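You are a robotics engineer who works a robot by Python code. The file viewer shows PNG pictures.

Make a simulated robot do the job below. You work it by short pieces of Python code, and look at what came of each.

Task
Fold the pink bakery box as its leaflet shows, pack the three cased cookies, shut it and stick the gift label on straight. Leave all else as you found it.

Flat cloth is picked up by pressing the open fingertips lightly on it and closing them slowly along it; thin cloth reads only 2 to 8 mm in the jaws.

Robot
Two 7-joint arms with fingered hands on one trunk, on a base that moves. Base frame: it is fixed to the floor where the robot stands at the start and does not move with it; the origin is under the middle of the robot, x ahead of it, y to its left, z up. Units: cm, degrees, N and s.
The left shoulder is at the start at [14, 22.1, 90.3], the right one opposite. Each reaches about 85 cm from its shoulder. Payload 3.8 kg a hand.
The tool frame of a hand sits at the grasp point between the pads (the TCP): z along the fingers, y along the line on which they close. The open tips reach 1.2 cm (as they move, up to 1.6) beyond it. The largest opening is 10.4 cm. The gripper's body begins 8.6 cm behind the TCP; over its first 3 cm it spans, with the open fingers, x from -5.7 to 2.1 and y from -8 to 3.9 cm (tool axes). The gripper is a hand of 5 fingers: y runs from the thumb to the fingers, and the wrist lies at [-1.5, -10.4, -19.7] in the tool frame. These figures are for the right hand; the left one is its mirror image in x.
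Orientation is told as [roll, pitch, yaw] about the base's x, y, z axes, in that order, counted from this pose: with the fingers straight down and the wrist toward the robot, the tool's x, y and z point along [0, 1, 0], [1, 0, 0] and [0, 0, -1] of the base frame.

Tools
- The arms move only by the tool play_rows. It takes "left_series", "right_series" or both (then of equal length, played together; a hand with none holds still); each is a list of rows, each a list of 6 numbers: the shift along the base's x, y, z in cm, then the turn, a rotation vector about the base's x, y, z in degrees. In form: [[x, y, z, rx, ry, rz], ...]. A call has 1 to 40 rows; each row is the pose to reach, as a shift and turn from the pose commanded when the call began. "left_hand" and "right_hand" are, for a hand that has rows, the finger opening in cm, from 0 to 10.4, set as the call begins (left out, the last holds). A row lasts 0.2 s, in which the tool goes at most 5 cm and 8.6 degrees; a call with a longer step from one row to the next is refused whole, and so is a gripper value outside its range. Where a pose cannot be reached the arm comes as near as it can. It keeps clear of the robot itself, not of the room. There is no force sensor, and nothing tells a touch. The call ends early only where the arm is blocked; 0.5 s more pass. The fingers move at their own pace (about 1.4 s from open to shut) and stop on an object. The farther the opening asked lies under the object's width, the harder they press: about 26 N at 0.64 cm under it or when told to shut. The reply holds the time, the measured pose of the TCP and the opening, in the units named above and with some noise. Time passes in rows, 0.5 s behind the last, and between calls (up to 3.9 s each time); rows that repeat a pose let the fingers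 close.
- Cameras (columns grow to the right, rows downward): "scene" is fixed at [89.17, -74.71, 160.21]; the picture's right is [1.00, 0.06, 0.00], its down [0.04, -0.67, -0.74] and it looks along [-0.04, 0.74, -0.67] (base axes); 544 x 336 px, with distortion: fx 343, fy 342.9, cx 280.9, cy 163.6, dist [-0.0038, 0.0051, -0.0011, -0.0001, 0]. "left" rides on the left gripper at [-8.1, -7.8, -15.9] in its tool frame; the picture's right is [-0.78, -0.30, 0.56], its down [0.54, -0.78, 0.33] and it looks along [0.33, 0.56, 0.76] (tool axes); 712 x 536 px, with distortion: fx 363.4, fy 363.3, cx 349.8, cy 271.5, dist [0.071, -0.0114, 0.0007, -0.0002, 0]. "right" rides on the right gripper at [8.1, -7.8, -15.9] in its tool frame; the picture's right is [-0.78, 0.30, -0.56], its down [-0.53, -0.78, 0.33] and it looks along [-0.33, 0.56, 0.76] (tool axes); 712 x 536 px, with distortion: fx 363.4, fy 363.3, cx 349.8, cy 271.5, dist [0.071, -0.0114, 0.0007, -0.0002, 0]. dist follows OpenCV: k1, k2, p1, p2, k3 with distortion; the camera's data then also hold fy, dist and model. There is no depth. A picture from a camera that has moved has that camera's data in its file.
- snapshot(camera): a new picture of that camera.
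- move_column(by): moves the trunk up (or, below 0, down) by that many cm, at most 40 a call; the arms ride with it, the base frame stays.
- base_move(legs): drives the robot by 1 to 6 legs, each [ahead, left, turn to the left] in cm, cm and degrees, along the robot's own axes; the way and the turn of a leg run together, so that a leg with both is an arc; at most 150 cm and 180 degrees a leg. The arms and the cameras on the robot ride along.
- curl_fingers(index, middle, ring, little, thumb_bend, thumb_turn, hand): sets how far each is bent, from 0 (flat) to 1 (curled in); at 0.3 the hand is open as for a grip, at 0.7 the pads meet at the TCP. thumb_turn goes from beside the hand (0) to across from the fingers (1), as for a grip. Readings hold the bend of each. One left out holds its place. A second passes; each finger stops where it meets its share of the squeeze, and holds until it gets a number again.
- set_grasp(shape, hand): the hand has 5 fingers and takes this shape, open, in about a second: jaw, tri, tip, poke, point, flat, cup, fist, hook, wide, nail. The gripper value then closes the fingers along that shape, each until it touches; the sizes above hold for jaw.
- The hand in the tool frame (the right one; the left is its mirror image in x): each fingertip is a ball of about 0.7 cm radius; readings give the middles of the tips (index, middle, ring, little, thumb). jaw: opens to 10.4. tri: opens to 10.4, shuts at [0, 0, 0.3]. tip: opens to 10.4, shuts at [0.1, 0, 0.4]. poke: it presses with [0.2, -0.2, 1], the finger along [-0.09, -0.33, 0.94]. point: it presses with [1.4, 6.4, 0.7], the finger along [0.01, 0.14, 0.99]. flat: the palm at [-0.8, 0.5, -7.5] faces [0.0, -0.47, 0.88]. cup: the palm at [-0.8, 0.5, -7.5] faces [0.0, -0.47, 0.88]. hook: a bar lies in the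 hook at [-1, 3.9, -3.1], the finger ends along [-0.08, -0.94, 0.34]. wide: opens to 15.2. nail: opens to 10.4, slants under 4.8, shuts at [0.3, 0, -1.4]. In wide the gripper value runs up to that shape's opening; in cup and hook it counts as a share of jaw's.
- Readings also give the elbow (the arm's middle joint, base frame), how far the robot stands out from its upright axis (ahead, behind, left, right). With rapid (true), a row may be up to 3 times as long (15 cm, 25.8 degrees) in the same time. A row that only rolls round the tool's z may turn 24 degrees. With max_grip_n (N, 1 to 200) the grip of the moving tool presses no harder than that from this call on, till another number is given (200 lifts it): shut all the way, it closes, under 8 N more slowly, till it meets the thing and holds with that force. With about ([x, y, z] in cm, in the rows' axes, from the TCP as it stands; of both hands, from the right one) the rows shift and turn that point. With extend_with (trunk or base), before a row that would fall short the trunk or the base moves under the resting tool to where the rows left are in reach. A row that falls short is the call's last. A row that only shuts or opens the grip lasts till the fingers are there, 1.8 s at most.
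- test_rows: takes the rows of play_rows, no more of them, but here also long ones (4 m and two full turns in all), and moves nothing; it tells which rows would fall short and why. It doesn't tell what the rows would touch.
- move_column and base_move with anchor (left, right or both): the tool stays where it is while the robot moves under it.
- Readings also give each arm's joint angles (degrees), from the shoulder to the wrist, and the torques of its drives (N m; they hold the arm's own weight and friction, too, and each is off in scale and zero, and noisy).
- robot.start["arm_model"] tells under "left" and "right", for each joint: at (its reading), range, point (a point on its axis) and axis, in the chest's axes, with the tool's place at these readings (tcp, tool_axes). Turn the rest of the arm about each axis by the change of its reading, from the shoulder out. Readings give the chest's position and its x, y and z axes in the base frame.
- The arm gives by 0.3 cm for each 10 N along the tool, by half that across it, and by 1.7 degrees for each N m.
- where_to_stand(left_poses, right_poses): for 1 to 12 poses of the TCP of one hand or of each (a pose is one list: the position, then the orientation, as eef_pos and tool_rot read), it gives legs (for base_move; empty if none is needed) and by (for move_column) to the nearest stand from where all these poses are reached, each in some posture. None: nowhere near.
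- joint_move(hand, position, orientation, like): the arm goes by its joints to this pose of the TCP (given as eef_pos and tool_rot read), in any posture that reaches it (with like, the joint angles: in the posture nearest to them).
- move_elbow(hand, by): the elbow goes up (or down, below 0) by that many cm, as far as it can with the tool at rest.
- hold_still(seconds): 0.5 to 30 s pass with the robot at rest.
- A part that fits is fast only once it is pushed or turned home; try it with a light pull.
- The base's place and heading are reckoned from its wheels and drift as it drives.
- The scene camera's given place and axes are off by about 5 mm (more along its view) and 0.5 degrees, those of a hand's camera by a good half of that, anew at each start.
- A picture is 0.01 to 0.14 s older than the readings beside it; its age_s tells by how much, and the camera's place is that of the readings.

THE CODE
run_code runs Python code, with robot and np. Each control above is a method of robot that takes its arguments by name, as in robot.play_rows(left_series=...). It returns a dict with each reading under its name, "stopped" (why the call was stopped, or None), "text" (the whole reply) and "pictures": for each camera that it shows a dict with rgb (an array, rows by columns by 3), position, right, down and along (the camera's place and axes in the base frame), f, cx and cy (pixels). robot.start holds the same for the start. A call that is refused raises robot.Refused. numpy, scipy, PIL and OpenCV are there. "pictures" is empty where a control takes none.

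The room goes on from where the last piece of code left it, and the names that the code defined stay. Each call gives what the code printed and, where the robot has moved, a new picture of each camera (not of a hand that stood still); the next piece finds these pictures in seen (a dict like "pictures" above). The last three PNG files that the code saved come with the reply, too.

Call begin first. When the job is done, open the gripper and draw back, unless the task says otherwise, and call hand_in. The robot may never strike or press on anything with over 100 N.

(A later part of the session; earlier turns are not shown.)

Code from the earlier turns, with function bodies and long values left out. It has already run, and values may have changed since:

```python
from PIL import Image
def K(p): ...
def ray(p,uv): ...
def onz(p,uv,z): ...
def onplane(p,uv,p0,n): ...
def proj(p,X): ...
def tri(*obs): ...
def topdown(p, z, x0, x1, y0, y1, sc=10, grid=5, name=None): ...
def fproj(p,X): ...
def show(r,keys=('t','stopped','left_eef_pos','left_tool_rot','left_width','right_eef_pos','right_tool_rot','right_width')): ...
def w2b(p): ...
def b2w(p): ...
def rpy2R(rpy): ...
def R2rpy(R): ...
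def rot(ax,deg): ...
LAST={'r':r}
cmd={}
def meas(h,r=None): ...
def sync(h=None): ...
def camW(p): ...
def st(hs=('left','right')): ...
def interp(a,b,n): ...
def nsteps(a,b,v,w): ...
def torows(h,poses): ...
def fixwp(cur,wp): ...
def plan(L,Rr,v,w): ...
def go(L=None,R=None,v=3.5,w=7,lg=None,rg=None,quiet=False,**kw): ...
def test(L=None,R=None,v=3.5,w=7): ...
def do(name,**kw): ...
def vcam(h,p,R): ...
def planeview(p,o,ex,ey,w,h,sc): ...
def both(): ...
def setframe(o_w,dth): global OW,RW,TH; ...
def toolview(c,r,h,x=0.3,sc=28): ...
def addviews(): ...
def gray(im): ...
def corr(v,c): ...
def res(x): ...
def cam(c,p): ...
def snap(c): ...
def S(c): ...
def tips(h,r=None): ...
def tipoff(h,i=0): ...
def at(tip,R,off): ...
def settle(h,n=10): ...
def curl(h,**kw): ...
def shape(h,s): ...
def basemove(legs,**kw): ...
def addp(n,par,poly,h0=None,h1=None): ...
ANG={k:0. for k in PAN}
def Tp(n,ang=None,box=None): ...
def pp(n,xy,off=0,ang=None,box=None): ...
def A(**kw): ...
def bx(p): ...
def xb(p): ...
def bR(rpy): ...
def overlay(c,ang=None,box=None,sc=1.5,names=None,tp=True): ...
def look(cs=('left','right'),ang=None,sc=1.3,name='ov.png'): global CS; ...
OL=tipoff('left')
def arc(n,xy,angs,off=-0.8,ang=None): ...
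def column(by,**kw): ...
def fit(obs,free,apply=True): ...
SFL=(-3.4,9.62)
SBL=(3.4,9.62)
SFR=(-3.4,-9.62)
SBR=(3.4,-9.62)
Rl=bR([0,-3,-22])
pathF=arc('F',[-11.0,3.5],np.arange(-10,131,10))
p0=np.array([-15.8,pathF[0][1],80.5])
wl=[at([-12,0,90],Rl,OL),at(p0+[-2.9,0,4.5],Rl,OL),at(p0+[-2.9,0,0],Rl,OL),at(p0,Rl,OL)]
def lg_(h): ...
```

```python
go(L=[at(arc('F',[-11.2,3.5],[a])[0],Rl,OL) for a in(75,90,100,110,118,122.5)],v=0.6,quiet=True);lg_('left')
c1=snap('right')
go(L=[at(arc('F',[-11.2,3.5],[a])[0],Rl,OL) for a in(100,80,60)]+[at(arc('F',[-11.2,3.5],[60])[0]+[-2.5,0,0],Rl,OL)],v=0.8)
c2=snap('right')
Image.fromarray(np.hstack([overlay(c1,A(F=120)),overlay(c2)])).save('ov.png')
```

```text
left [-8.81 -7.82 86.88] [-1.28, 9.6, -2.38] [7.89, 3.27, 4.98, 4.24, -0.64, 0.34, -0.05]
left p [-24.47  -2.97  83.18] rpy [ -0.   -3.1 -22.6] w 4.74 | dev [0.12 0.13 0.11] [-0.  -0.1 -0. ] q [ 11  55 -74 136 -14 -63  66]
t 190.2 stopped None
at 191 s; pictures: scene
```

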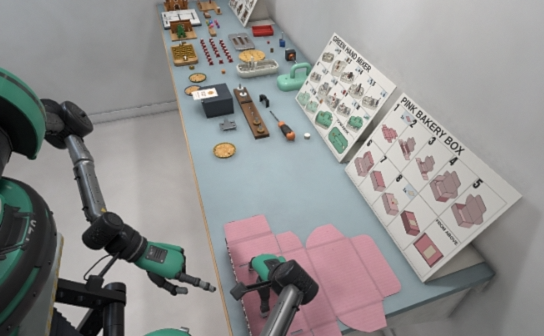

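View /workdir/runs/start0/ov.png

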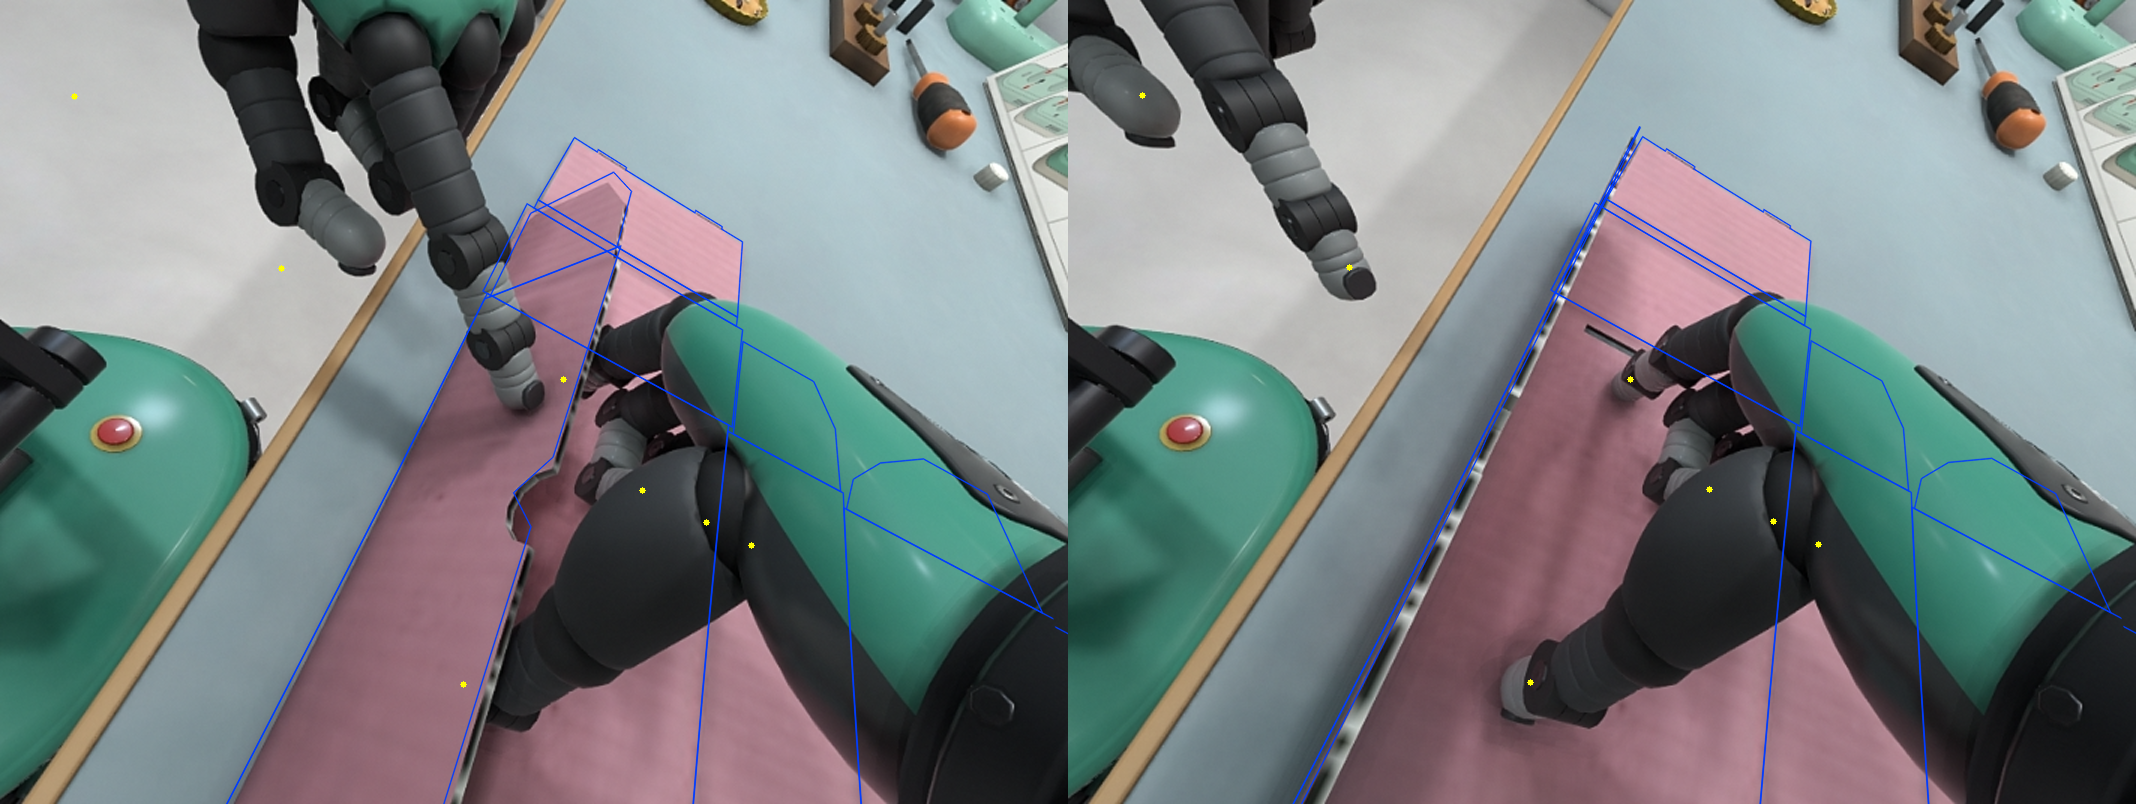

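```python
ANG['F']=91
IMN=[0]
def save(im,tag='v'):
    IMN[0]+=1;n='%s%03d.png'%(tag,IMN[0]);Image.fromarray(im).save(n);return n
def look(cs=('left','right'),ang=None,sc=1.3):
    global CS
    CS={c:snap(c) for c in cs}
    save(np.hstack([overlay(CS[c],ang,sc=sc if c!='scene' else sc*536/336)[:int(536*sc)-1] for c in cs]),'ov')
go(R=[cmd['right'][0]+[0.5,0,3],cmd['right'][0]+[3,0,13],([-3,-28,101],rpy2R([10,0,40]))],L=[cmd['left'][0]+[0,3,0],([-12,10,98],rpy2R([-10,0,-20]))])
do('set_grasp',shape='jaw',hand='left')
curl('right',index=0.0,middle=1,ring=1,little=1,thumb_bend=1.0,thumb_turn=0.9)
basemove([[1,-9.5,0],[0,0,25]])
column(-10)
st()
```

```text
left p [-12.08  10.06  98.08] rpy [ -9.7   0.1 -20.1] w 4.74 | dev [-0.08  0.06  0.08] [ 0.3 -0.  -0.1] q [ 35  88 -54 137  57 -42  42]
right p [ -3.11 -28.08 101.12] rpy [ 9.9 -0.3 39.9] w 9.86 | dev [-0.11 -0.08  0.12] [ 0.1 -0.3 -0.1] q [ 60  68 -66 113  86 -52   3]
t 197.0 stopped None
right [0.0, 1.0, 1.0, 1.0, 1.0, 0.89] [[1.19, 9.57, -2.49], [-0.96, -0.61, -5.77], [-2.51, -0.88, -6.17], [-3.54, -0.9, -6.7], [1.52, 3.61, -3.35]]
[48.57, -60.37, 46.1] [-46.84 -19.72   0.  ] [53.3, 36.7, 58.0, 55.4]
chest [-46.8  -19.5  117.27] [-24.5, 21.2]
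left p [-22.82  13.79  88.07] rpy [-10.1   0.3   4.9] w 10.41 | dev [0. 0. 0.] [0. 0. 0.] q [ 22  94 -38 141  55 -38  47]
right p [  1.24 -16.91  91.21] rpy [ 9.9 -0.4 64.8] w 4.58 | dev [0. 0. 0.] [0. 0. 0.] q [ 43  66 -41 118  80 -60   4]
t 208.2 stopped None
at 208 s; pictures: scene, right, left
```

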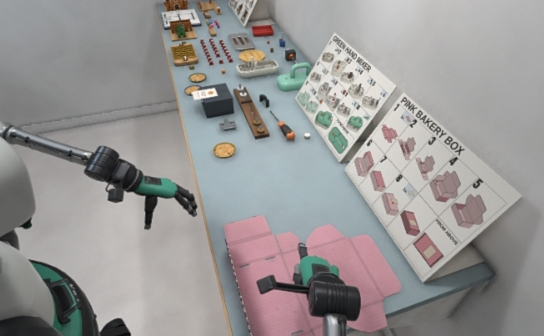

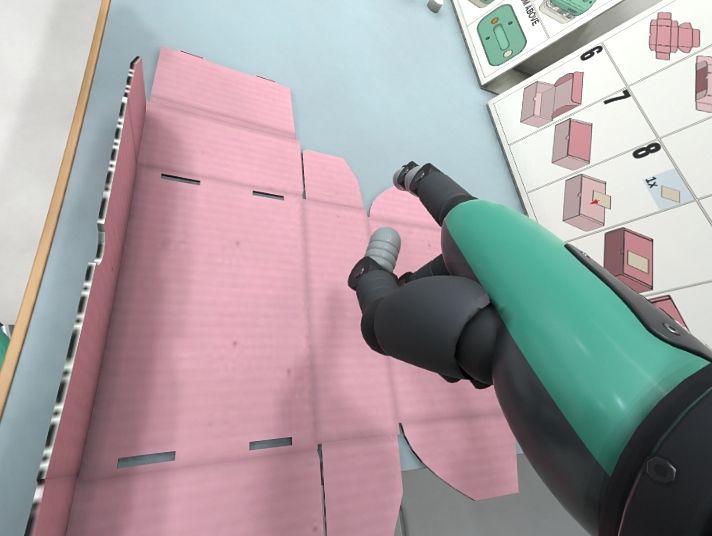

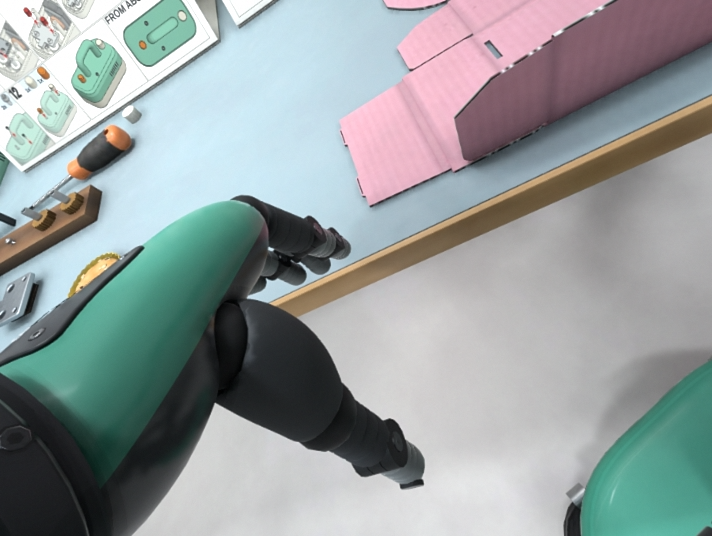

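```python
cl,cr=S('left'),S('right')
fit([(cr,'base',SFL,(180,179)),(cr,'base',SBL,(268,196)),(cr,'base',SBR,(271,443)),(cr,'base',SFR,(146,460)),(cl,'base',SBL,(493,49)),(cl,'Il',(-5.8,23.7),(370,205)),(cl,'Il',(5.8,23.7),(339,121)),
     (cr,'Dr',(18.3,-14.75),(475,499)),(cr,'F',(-12.85,1),(103,222)),(cl,'F',(-12.85,9.9),(499,72))],['x','y','th','F'])
print('table edge',onz(cr,(424,468),82.15),onz(cl,(500,212),82.15))
OR=tipoff('right');OLJ=np.array([1.07,5.87,0.38])
RhL=bR([0,0,-12])
def backpt(a):
    el=min(1,max(0,a)/30)
    ang=A(B=max(a,0),L=13*el,Dr=15*el)
    t=min(1,max(0,a-5)/30)
    xy=(18.5-1.5*t,-13.3+1.8*t)
    return pp('Dr',xy,-0.85,ang)
def backR(a): return bR([0,-20,np.interp(a,[0,20,60],[72,75,92])])
for a in range(0,121,15):print(a,backpt(a))
pB0=backpt(0)+[0,-0.1,-0.9]
wr=[at(pB0+[-2,-4,10],backR(0),OR),at(pB0+[-1,-3.5,0],backR(0),OR),at(pB0,backR(0),OR)]
test(R=wr+[at(backpt(a),backR(a),OR) for a in range(0,121,10)])
wl=[([-18,5,97],RhL),at(bx([0.3,-3.5,12]),RhL,OLJ),at(bx([0.3,-3.5,1]),RhL,OLJ)]
test(L=wl)
```

```text
{'x': -4.2, 'y': -11.0, 'th': -1.5, 'F': 88.9} res [  5.  -8.   4.  -6.  -4.  -9.  -5. -15.  -7.   2. -10.  -0.  -4.  -2.  -3.   3.   2. -14.  37. -34.]
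table edge [ 10.23 -23.83  82.15] [-15.65   3.91  82.15]
0 [ 13.94 -24.79  81.4 ]
15 [ 13.01 -24.25  85.49]
30 [ 10.75 -23.33  88.44]
45 [  8.79 -22.99  90.3 ]
60 [  6.47 -22.93  91.83]
75 [  3.83 -22.86  92.72]
90 [  1.05 -22.79  92.89]
105 [ -1.68 -22.72  92.33]
120 [ -4.17 -22.65  91.09]
every row is in reach
right fingertips at the last pose, as now bent (base frame): [[89.2, -47.3, 91.0], [95.2, -56.5, 90.5], [96.9, -56.3, 90.9], [97.9, -56.0, 91.4], [91.2, -53.0, 89.8]]
left hand would fall short: row 3 (row 3: joint 4 at its end (1 is at the shoulder); short by 3.4 cm and 5.0 degrees; another posture of the arm reaches the last pose; with extend_with the robot looks for a place from which the rows are in reach)
left fingertips at the last pose, as now bent (base frame): [[86.6, -41.4, 83.3], [86.4, -39.7, 83.2], [86.3, -38.1, 83.6], [85.7, -36.5, 85.5], [74.8, -42.4, 83.4]]
at 208 s; pictures: scene
```

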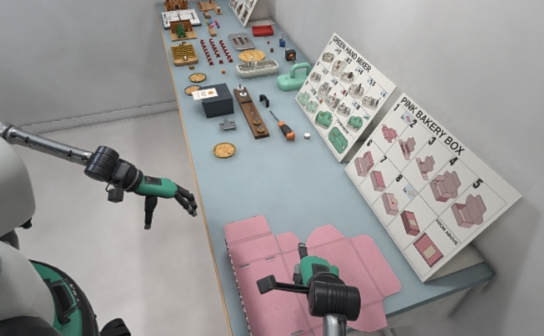

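```python
fit([(cr,'base',SFL,(180,179)),(cr,'base',SBL,(268,196)),(cr,'base',SBR,(271,443)),(cr,'base',SFR,(146,460)),(cl,'base',SBL,(493,49)),(cl,'Il',(-5.8,23.7),(370,205)),(cl,'Il',(5.8,23.7),(339,121)),
     (cr,'Dr',(18.3,-14.75),(475,499)),(cl,'eFl',(-12.5,13.5),(499,72))],['x','y','th','F'])
RhL=bR([0,0,-12])
pB0=backpt(0)+[0,-0.1,-0.9];print(pB0)
wr=[(cmd['right'][0]+[2,-12,3],bR([0,-10,70])),at(pB0+[-2,-4,10],backR(0),OR),at(pB0+[-1,-3.5,0],backR(0),OR)]
wl=[([-12,12,92],RhL),([-8,2,96],RhL),at(bx([0.3,-3.5,12]),RhL,OLJ),at(bx([0.3,-3.5,2]),RhL,OLJ)]
test(R=wr);test(L=wl)
```

```text
{'x': -4.2, 'y': -11.7, 'th': 0.6, 'F': 87.4} res [-1.  0.  0. -1.  2.  1.  0.  1.  2. -0.  3.  2.  2.  1.  3.  2. -6.  5.]
[ 14.43 -24.93  80.5 ]
every row is in reach
right fingertips at the last pose, as now bent (base frame): [[107.7, -46.2, 80.4], [110.6, -56.8, 79.9], [112.2, -57.2, 80.3], [113.3, -57.2, 80.8], [107.9, -52.2, 79.2]]
every row is in reach
left fingertips at the last pose, as now bent (base frame): [[87.0, -42.0, 84.3], [86.8, -40.3, 84.2], [86.6, -38.7, 84.6], [86.0, -37.2, 86.5], [75.3, -43.4, 84.4]]
at 208 s; pictures: scene
```

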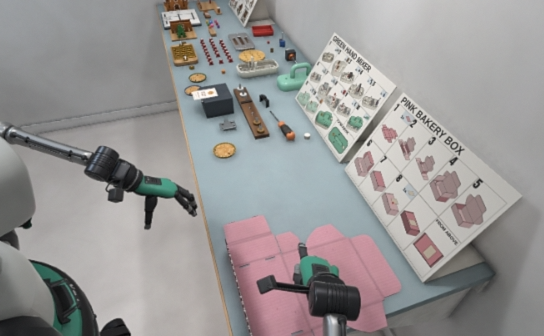

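```python
go(R=wr)
go(L=wl)
for z in [0.9,0.6,0.35]:
    r=go(L=[at(bx([0.3,-3.5,z]),RhL,OLJ)],v=0.4,quiet=True);print(z,meas('left')[0]-cmd['left'][0],tips('left')[[0,1,2,4]].ravel(),r['left_joint torques'])
go(R=[at(pB0,backR(0),OR)],v=1);lg_('right')
look()
```

```text
right p [ 12.15 -36.46  74.79] rpy [ -0.1 -19.9  72.4] w 4.58 | dev [ 0.02  0.1  -0.1 ] [-0.1 -0.1 -0.2] q [  32   75  -58   76  159  -40 -105]
t 211.8 stopped None
left p [-10.05 -14.82  84.67] rpy [  0.3  -0.3 -11.3] w 10.41 | dev [-0.21  0.29  0.04] [ 0.2 -0.4  0.1] q [ 51  18 -76 118  21 -83  50]
t 216.2 stopped None
0.9 [-0.15 -0.02 -0.  ] [ -4.42 -16.85  83.27  -3.95 -15.18  83.19  -3.6  -13.7   83.53 -15.78 -13.9   83.25] [11.6, -2.66, 5.7, 4.07, -0.65, 0.76, -0.02]
0.6 [-0.19  0.23  0.24] [ -4.46 -16.6   83.24  -3.99 -14.93  83.16  -3.64 -13.45  83.51 -15.82 -13.65  83.16] [9.82, -2.88, 4.66, 2.98, -0.29, 0.45, -0.02]
0.35 [-0.07  0.14  0.37] [ -4.34 -16.69  83.16  -3.87 -15.02  83.08  -3.53 -13.54  83.43 -15.7  -13.73  83.  ] [8.82, -1.21, 3.32, 1.93, 0.07, 0.22, -0.02]
right p [ 13.1  -33.02  74.91] rpy [ -0.1 -19.9  72.4] w 4.53 | dev [-0.02  0.04  0.02] [-0.1 -0.1 -0.2] q [ 30  70 -52  76 149 -38 -97]
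t 219.5 stopped None
right [ 14.43 -24.84  80.44] [1.21, 9.59, -2.41] [9.05, 9.12, 7.34, 2.44, 0.91, -0.17, 0.0]
at 219 s; pictures: scene, right, left, ov001.png
```

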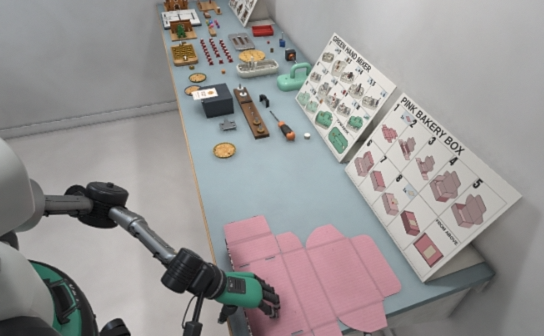

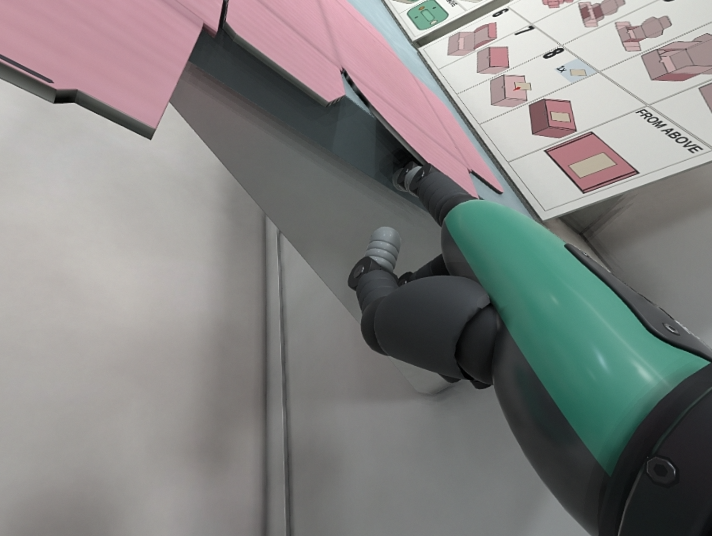

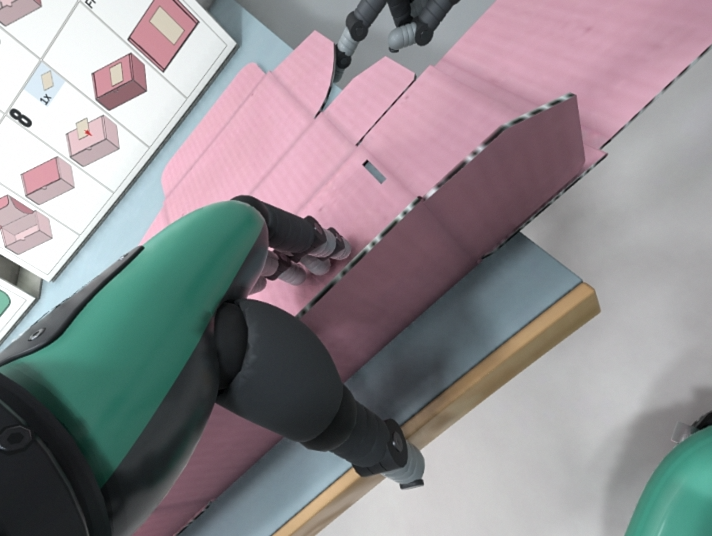

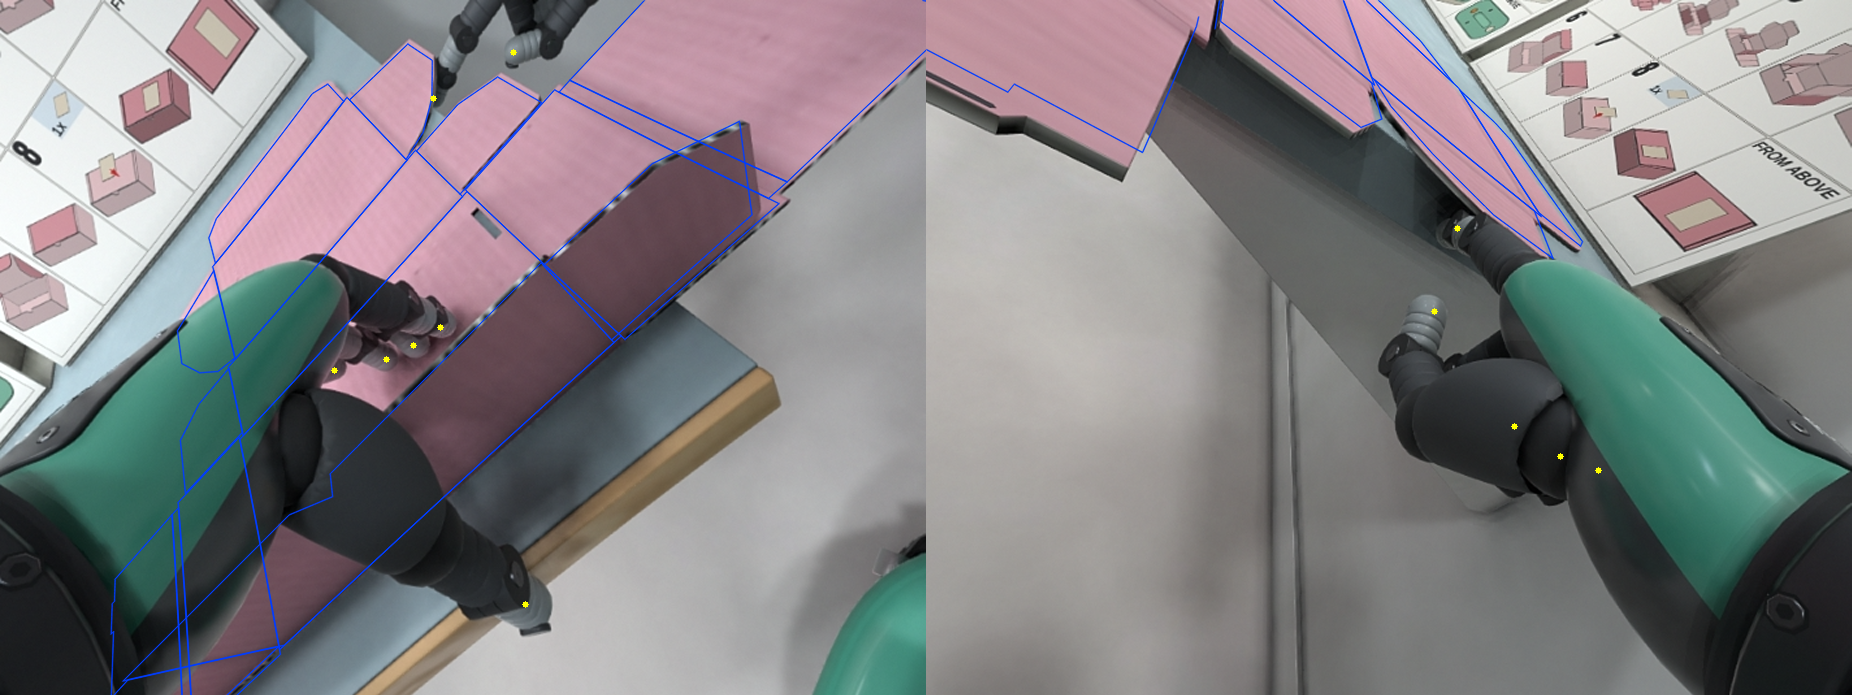

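```python
go(L=[at(bx([0.3,-3.5,0.05]),RhL,OLJ)],v=0.4,quiet=True);lg_('left')
def backpt(a):
    el=min(1,max(0,a)/30)
    ang=A(B=max(a,0),L=15*el,Dr=14*el)
    t=min(1,max(0,a-4)/16)
    xy=(19.8-1.8*t,-13.3+2.0*t)
    return pp('Dr',xy,-0.85,ang)
go(R=[at(backpt(0)+[0,-0.1,-0.9],backR(0),OR)],v=0.7,quiet=True)
for a in [2,6,12,20,28,35]:
    go(R=[at(backpt(a),backR(a),OR)],v=0.6,quiet=True);print(a,backpt(a),end=' ');lg_('right')
ANG.update(B=35,L=15,Dr=14)
look()
```

```text
left [ -4.26 -16.65  83.13] [-0.58, 5.8, 0.28] [7.55, -0.08, 2.74, 1.09, 0.26, -0.05, -0.03]
2 [ 15.75 -24.83  82.06] right [ 15.73 -25.03  81.86] [1.1, 9.48, -2.44] [11.06, 8.82, 8.34, 3.56, 1.45, -0.33, 0.07]
6 [ 15.48 -24.61  83.34] right [ 15.56 -24.26  83.47] [1.03, 9.86, -2.6] [10.96, 9.86, 7.85, 2.34, 1.01, 0.06, 0.13]
12 [ 14.54 -23.9   84.97] right [ 15.3  -23.91  85.13] [0.37, 9.78, -2.81] [11.01, 10.22, 8.24, 1.94, 1.17, -0.07, 0.05]
20 [ 13.06 -22.96  86.65] right [ 13.44 -22.85  86.16] [1.02, 9.54, -2.16] [9.33, 8.88, 7.67, 2.69, 1.08, -0.51, -0.02]
28 [ 12.04 -23.    88.53] right [ 11.73 -22.64  89.26] [1.71, 10.1, -3.13] [8.73, 9.43, 7.77, 3.66, 1.06, -0.6, -0.07]
35 [ 11.11 -23.01  89.76] right [ 11.02 -22.64  90.24] [1.57, 10.04, -2.97] [8.86, 8.65, 7.73, 2.91, 1.18, -0.7, -0.09]
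at 229 s; pictures: scene, right, ov002.png
```

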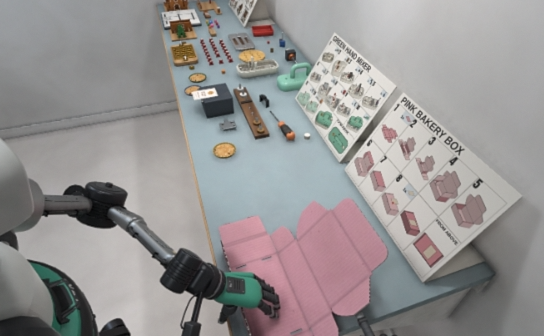

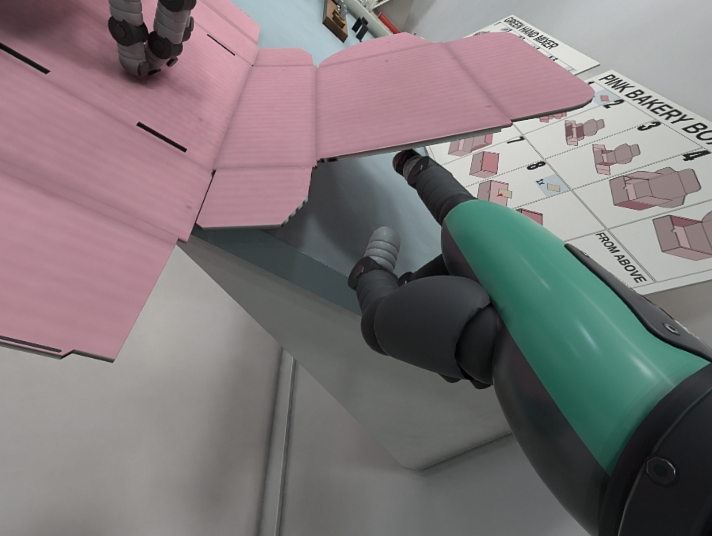

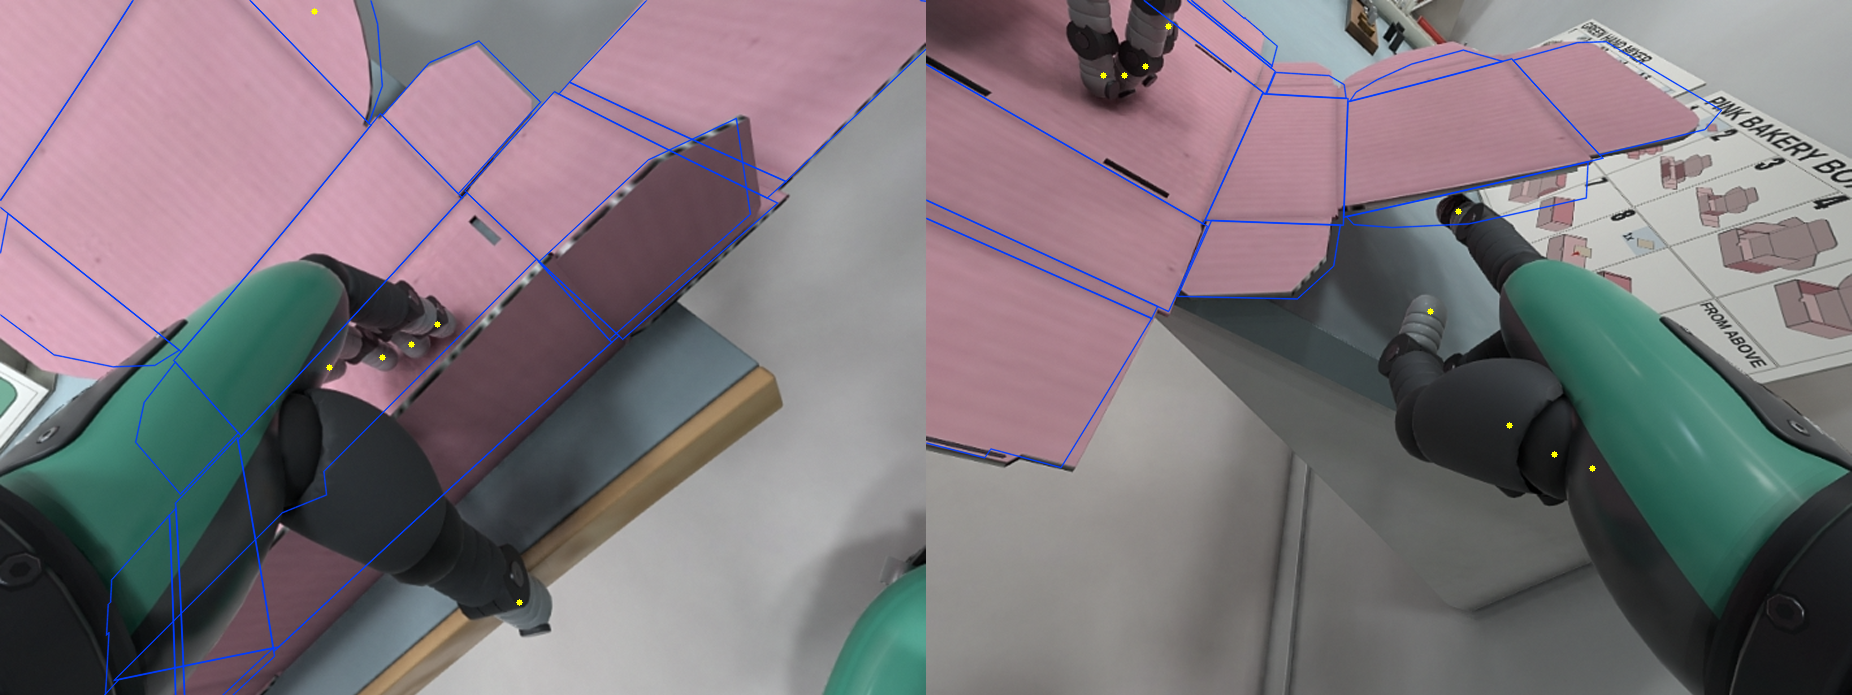

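```python
def backpt(a):
    ang=A(B=a,L=15,Dr=22)
    t=min(1,max(0,a-35)/25)
    xy=(18.0-0.8*t,-11.3+0.8*t)
    return pp('Dr',xy,-0.85,ang)
for a in [42,50,60,70,80,90]:
    go(R=[at(backpt(a),backR(a),OR)],v=0.6,w=3,quiet=True);print(a,backpt(a),end=' ');lg_('right')
ANG.update(B=90,L=15,Dr=22)
st();look()
```

```text
42 [  9.8  -22.83  90.74] right [  9.61 -22.67  90.74] [1.48, 9.62, -2.56] [8.51, 8.79, 7.52, 3.12, 1.17, -0.71, -0.08]
50 [  8.52 -22.61  91.44] right [  9.   -22.72  91.02] [0.78, 9.36, -2.1] [8.74, 8.66, 7.35, 2.94, 1.25, -0.71, -0.12]
60 [  6.86 -22.33  92.06] right [  7.44 -22.27  91.58] [0.78, 9.36, -2.1] [9.04, 8.93, 7.1, 2.54, 0.94, -0.63, -0.05]
70 [  5.08 -22.35  92.72] right [  4.92 -22.05  93.01] [1.41, 9.87, -2.81] [8.5, 9.13, 7.44, 2.15, 1.11, -0.58, -0.1]
80 [  3.22 -22.37  93.06] right [  2.63 -22.36  92.86] [1.79, 9.48, -2.34] [8.5, 9.59, 7.64, 2.09, 0.94, -0.64, 0.02]
90 [  1.33 -22.39  93.07] right [  1.13 -21.87  93.68] [1.7, 10.15, -2.9] [7.46, 10.17, 7.28, 1.58, 0.85, -0.55, -0.06]
left p [ -9.78 -14.98  83.23] rpy [  0.2  -2.  -11.6] w 10.4 | dev [0.07 0.14 0.55] [-0.2 -2.  -0.2] q [ 50  18 -77 117  18 -79  50]
right p [  3.12 -30.36  87.5 ] rpy [  0.3 -19.8  92.1] w 4.95 | dev [0.23 0.11 0.04] [-0.2  0.3 -0.4] q [ 27  91 -45 105 151 -46 -93]
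t 237.2 stopped None
at 238 s; pictures: scene, right, ov003.png
```

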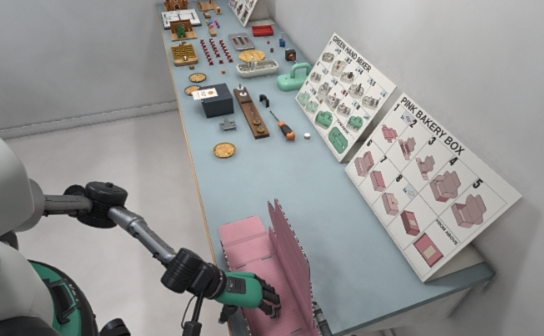

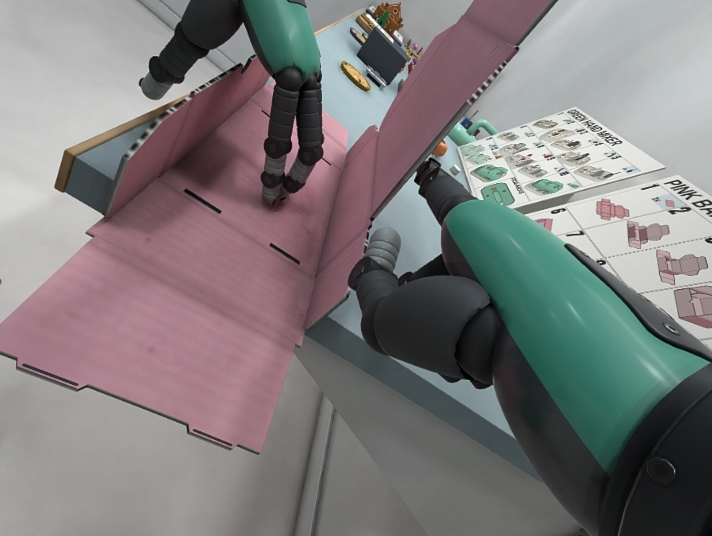

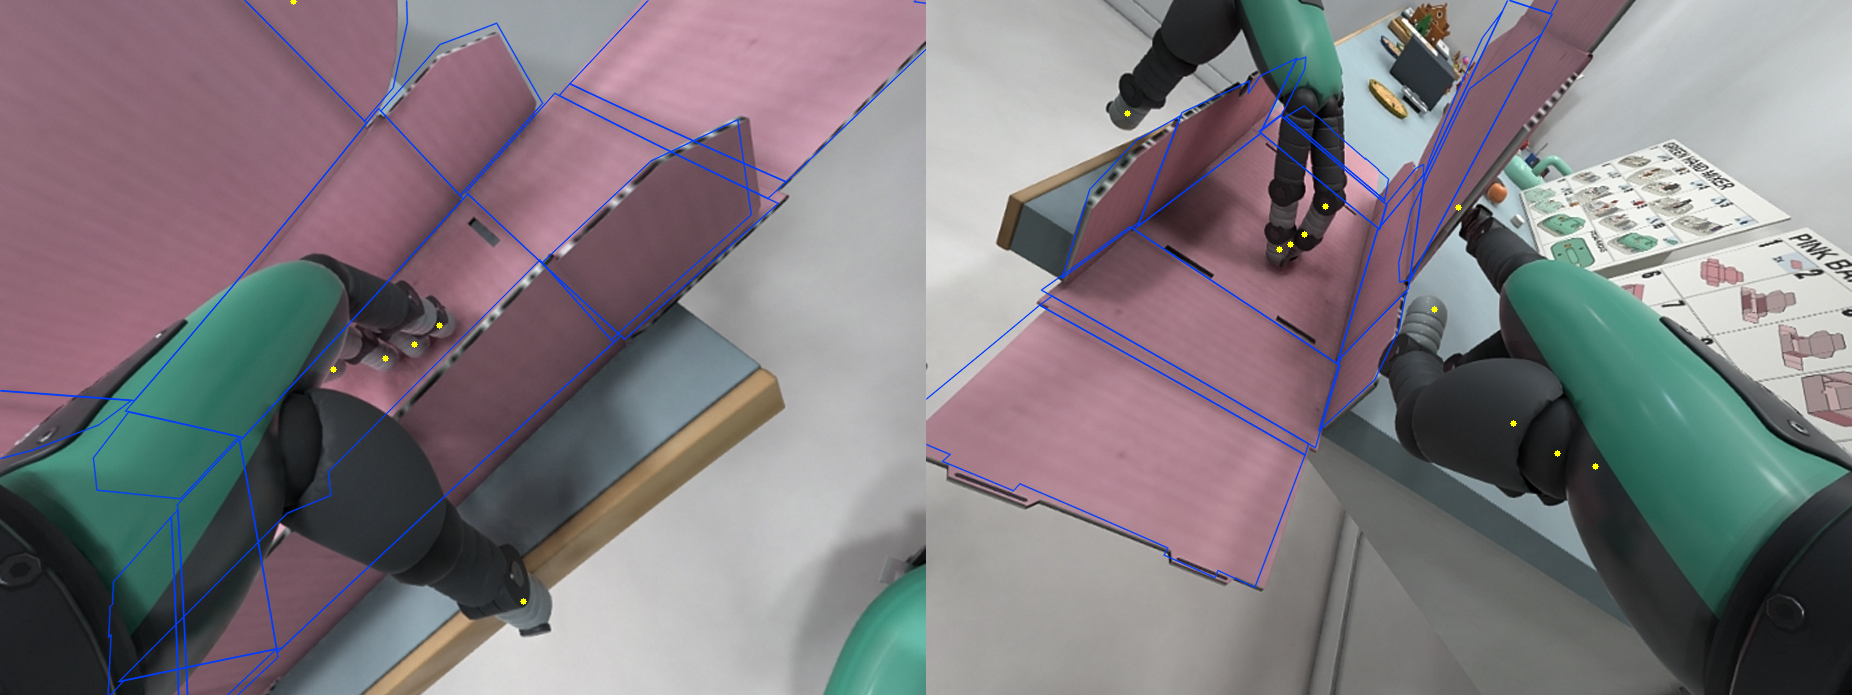

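```python
def backpt(a):
    ang=A(B=a,L=12,Dr=22)
    return pp('Dr',(17.2,-10.5),-0.85,ang)
for a in [100,108,115]:
    go(R=[at(backpt(a),backR(a),OR)],v=0.6,w=3,quiet=True);print(a,backpt(a),end=' ');lg_('right')
ANG.update(B=115,L=10,Dr=22)
st();look()
```

```text
100 [ -0.32 -22.41  92.83] right [  0.61 -22.38  92.41] [0.34, 9.31, -2.17] [6.39, 9.6, 6.68, 0.74, 0.48, -0.46, 0.01]
108 [ -1.77 -22.42  92.38] right [ -0.71 -22.01  93.42] [0.29, 10.19, -3.32] [6.73, 9.25, 6.64, 1.24, 0.66, -0.53, 0.0]
115 [ -2.97 -22.44  91.82] right [ -1.92 -22.24  92.13] [0.15, 9.74, -2.76] [5.63, 10.22, 6.65, 1.79, 0.62, -0.51, 0.0]
left p [ -9.78 -14.98  83.21] rpy [  0.2  -2.  -11.6] w 10.37 | dev [0.07 0.14 0.53] [-0.2 -2.  -0.2] q [ 50  18 -77 117  18 -79  50]
right p [ -1.47 -30.42  86.19] rpy [  0.3 -20.1  92.2] w 4.87 | dev [-0.05  0.09 -0.02] [ 0.1  0.3 -0.3] q [  25   98  -51  113  160  -40 -102]
t 241.3 stopped None
at 241 s; pictures: scene, right, ov004.png
```

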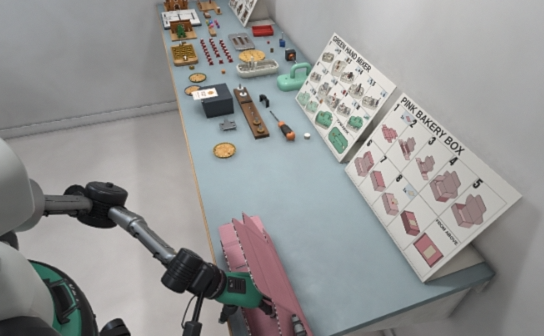

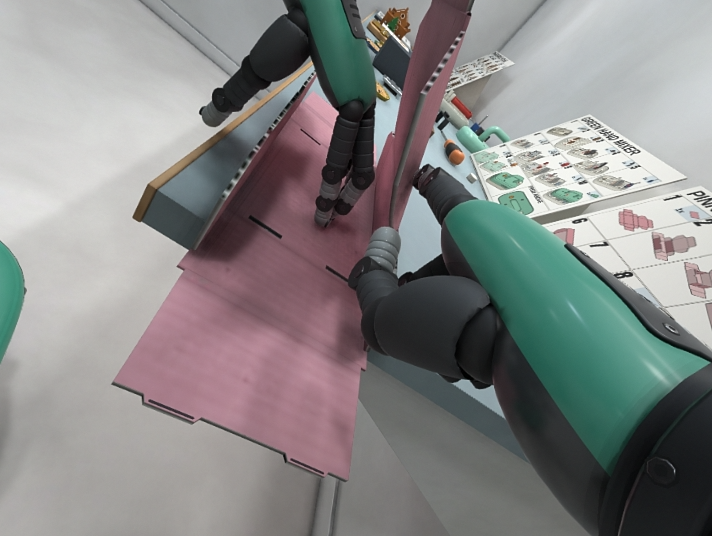

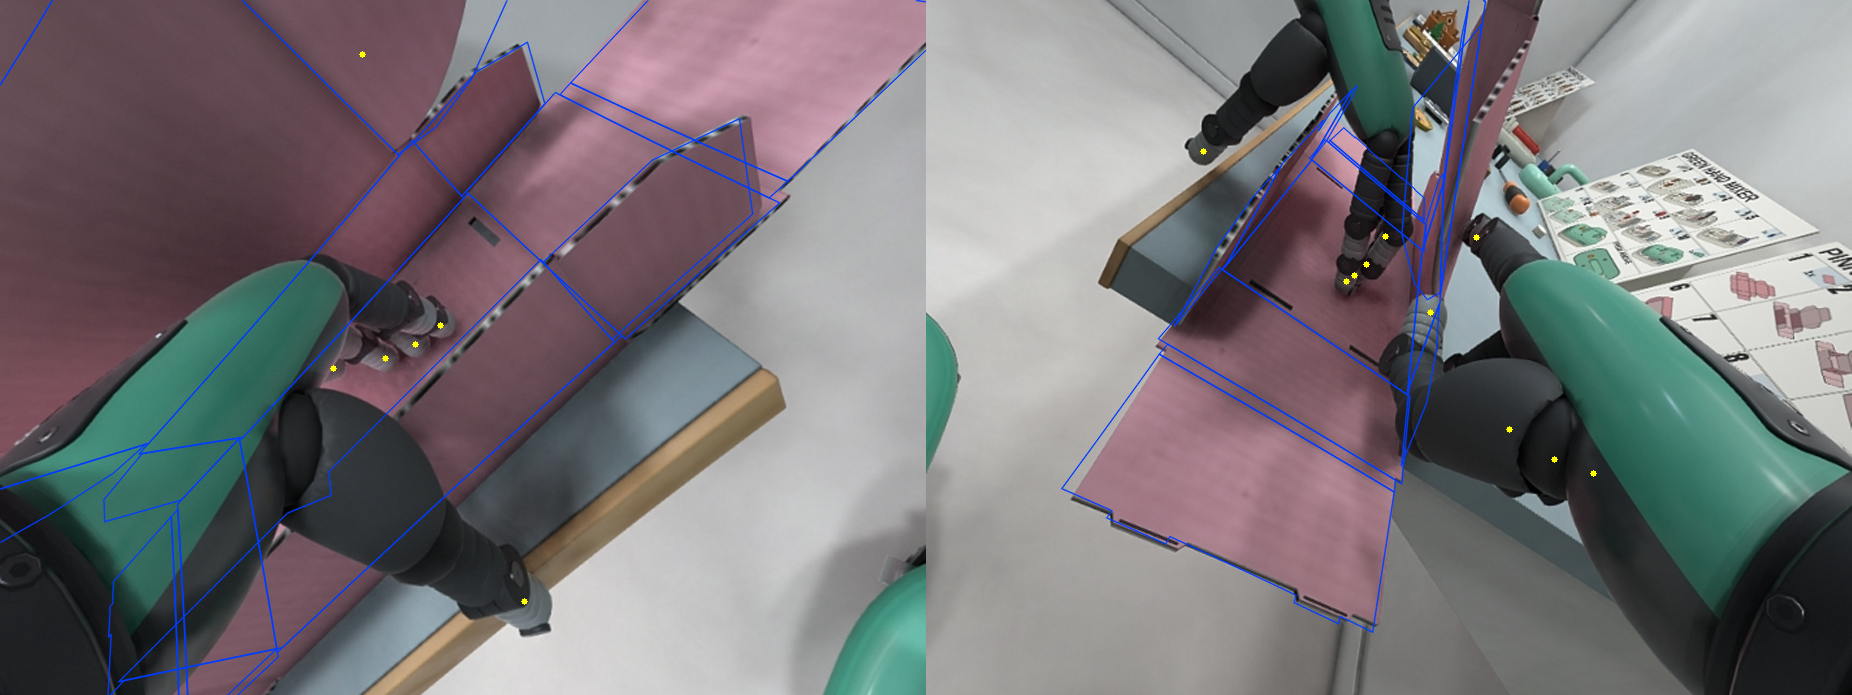

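```python
for a in [119,122]:
    go(R=[at(backpt(a),backR(a),OR)],v=0.6,w=3,quiet=True);print(a,backpt(a),end=' ');lg_('right')
c1=snap('left');c1r=snap('right')
go(R=[at(backpt(a),backR(a),OR) for a in(110,100,90,80,70)],v=0.8,w=3,quiet=True)
c2=snap('left');c2r=snap('right')
save(np.vstack([np.hstack([overlay(c1,A(B=120,L=6),sc=1.2),overlay(c1r,A(B=120,L=6),sc=1.2)]),np.hstack([overlay(c2,A(B=90,L=0,Dr=0),sc=1.2),overlay(c2r,A(B=90,L=0,Dr=0),sc=1.2)])]))
```

```text
119 [ -3.63 -22.44  91.43] right [ -3.25 -22.52  91.08] [0.73, 9.26, -2.13] [5.92, 9.39, 5.61, 1.01, 0.53, -0.44, -0.05]
122 [ -4.1  -22.45  91.12] right [ -4.68 -22.22  91.28] [1.79, 9.62, -2.39] [4.71, 10.63, 4.66, 0.6, -0.08, -0.64, -0.26]
at 247 s; pictures: scene, right, v005.png
```

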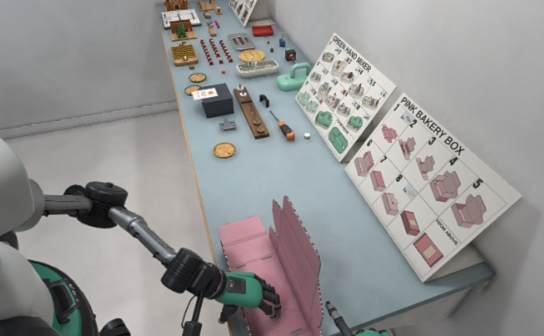

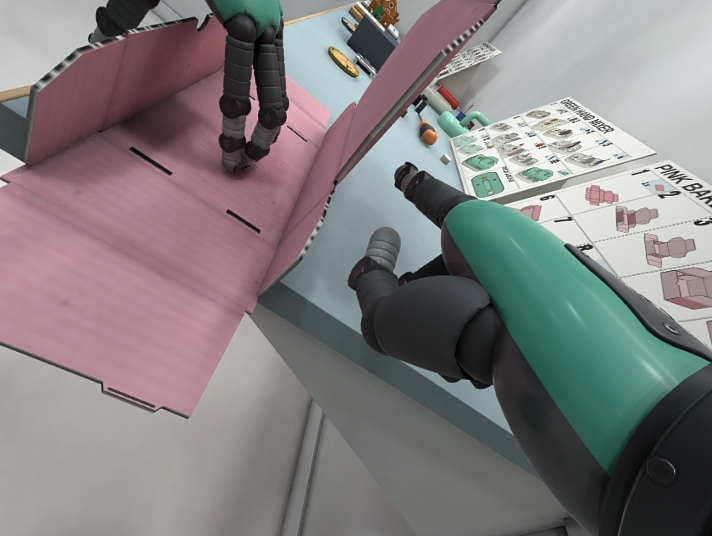

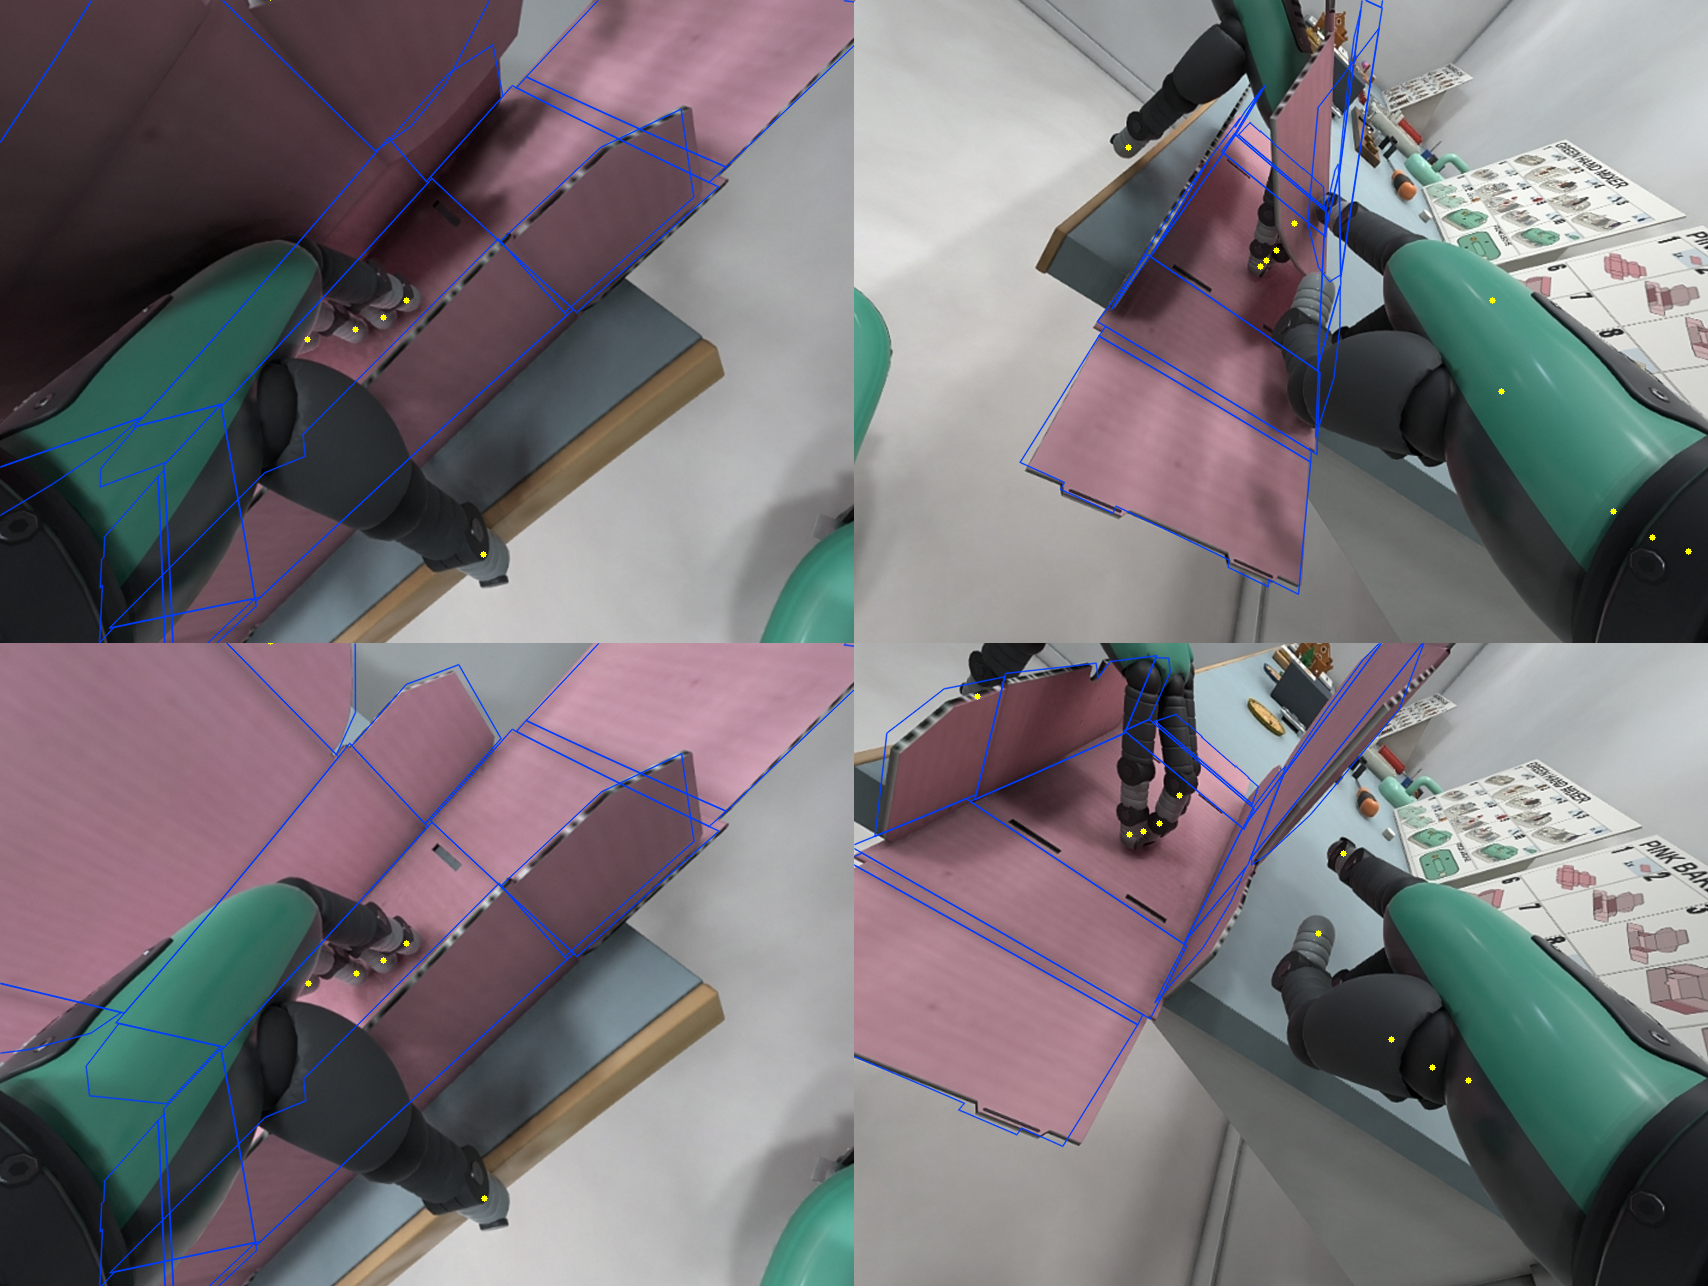

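```python
ANG.update(F=90,B=90,L=0,Dr=8)
def earpt(n,a,r=4.4,hgt=3.0,off=-0.9):
    sx=-1 if n[1]=='F' else 1; g=1 if n[2]=='l' else -1
    return pp(n,(sx*(6.3+hgt),g*(9.9+r)),off,A(**{n:a}))
Re=bR([0,8,97])
for a in range(-15,130,15): print(a,xb(earpt('eBr',a)))
w0=[at(bx([10.5,-15,11]),bR([0,-5,92]),OR),at(earpt('eBr',-22),Re,OR)]
test(R=w0+[at(earpt('eBr',a),Re,OR) for a in range(0,130,15)])
```

```text
-15 [  8.31 -13.92   3.  ]
0 [  7.2 -14.3   3. ]
15 [  6.03 -14.38   3.  ]
30 [  4.88 -14.16   3.  ]
45 [  3.83 -13.65   3.  ]
60 [  2.94 -12.88   3.  ]
75 [  2.28 -11.91   3.  ]
90 [  1.9 -10.8   3. ]
105 [ 1.82 -9.63  3.  ]
120 [ 2.04 -8.48  3.  ]
every row is in reach
right fingertips at the last pose, as now bent (base frame): [[90.2, -44.2, 85.2], [96.9, -51.8, 89.8], [98.4, -51.2, 90.3], [99.2, -50.5, 90.8], [92.8, -49.5, 86.9]]
at 247 s; pictures: scene
```

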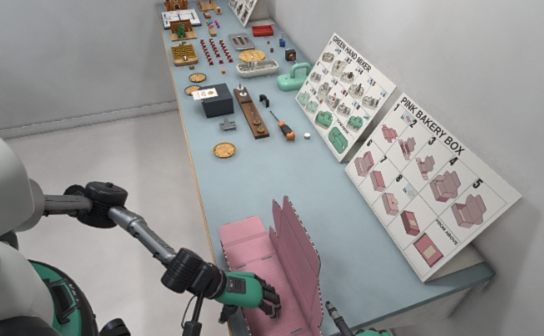

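```python
Re=bR([0,-2,95])
w0=[at(bx([10.5,-15,11]),bR([0,-5,92]),OR),at(earpt('eBr',-22,hgt=3.2),Re,OR)]
go(R=w0,v=2)
for a in [0,30,60,90,105,122]:
    go(R=[at(earpt('eBr',a2,hgt=3.2),Re,OR) for a2 in (a-12,a)],v=0.7,quiet=True);print(a,xb(tips('right')[0]),LAST['r']['right_fingertips'][0])
ANG['eBr']=120
look()
```

```text
right p [  6.67 -34.49  82.4 ] rpy [ 0.2 -2.3 95.7] w 4.73 | dev [-0.16  0.11 -0.23] [0.3 0.2 0.1] q [ 33  80 -44  94 119 -58 -76]
t 248.7 stopped None
0 [  7.16 -13.98   3.43] [1.25, 9.87, -2.78]
30 [  4.51 -13.72   3.42] [1.46, 9.91, -2.65]
60 [  3.6  -13.03   2.69] [0.51, 9.14, -2.02]
90 [  1.87 -10.58   3.28] [1.39, 9.65, -2.6]
105 [ 1.51 -9.81  2.76] [1.5, 9.36, -2.13]
122 [ 1.6  -8.71  2.74] [1.73, 9.14, -1.87]
at 258 s; pictures: scene, right, ov006.png
```

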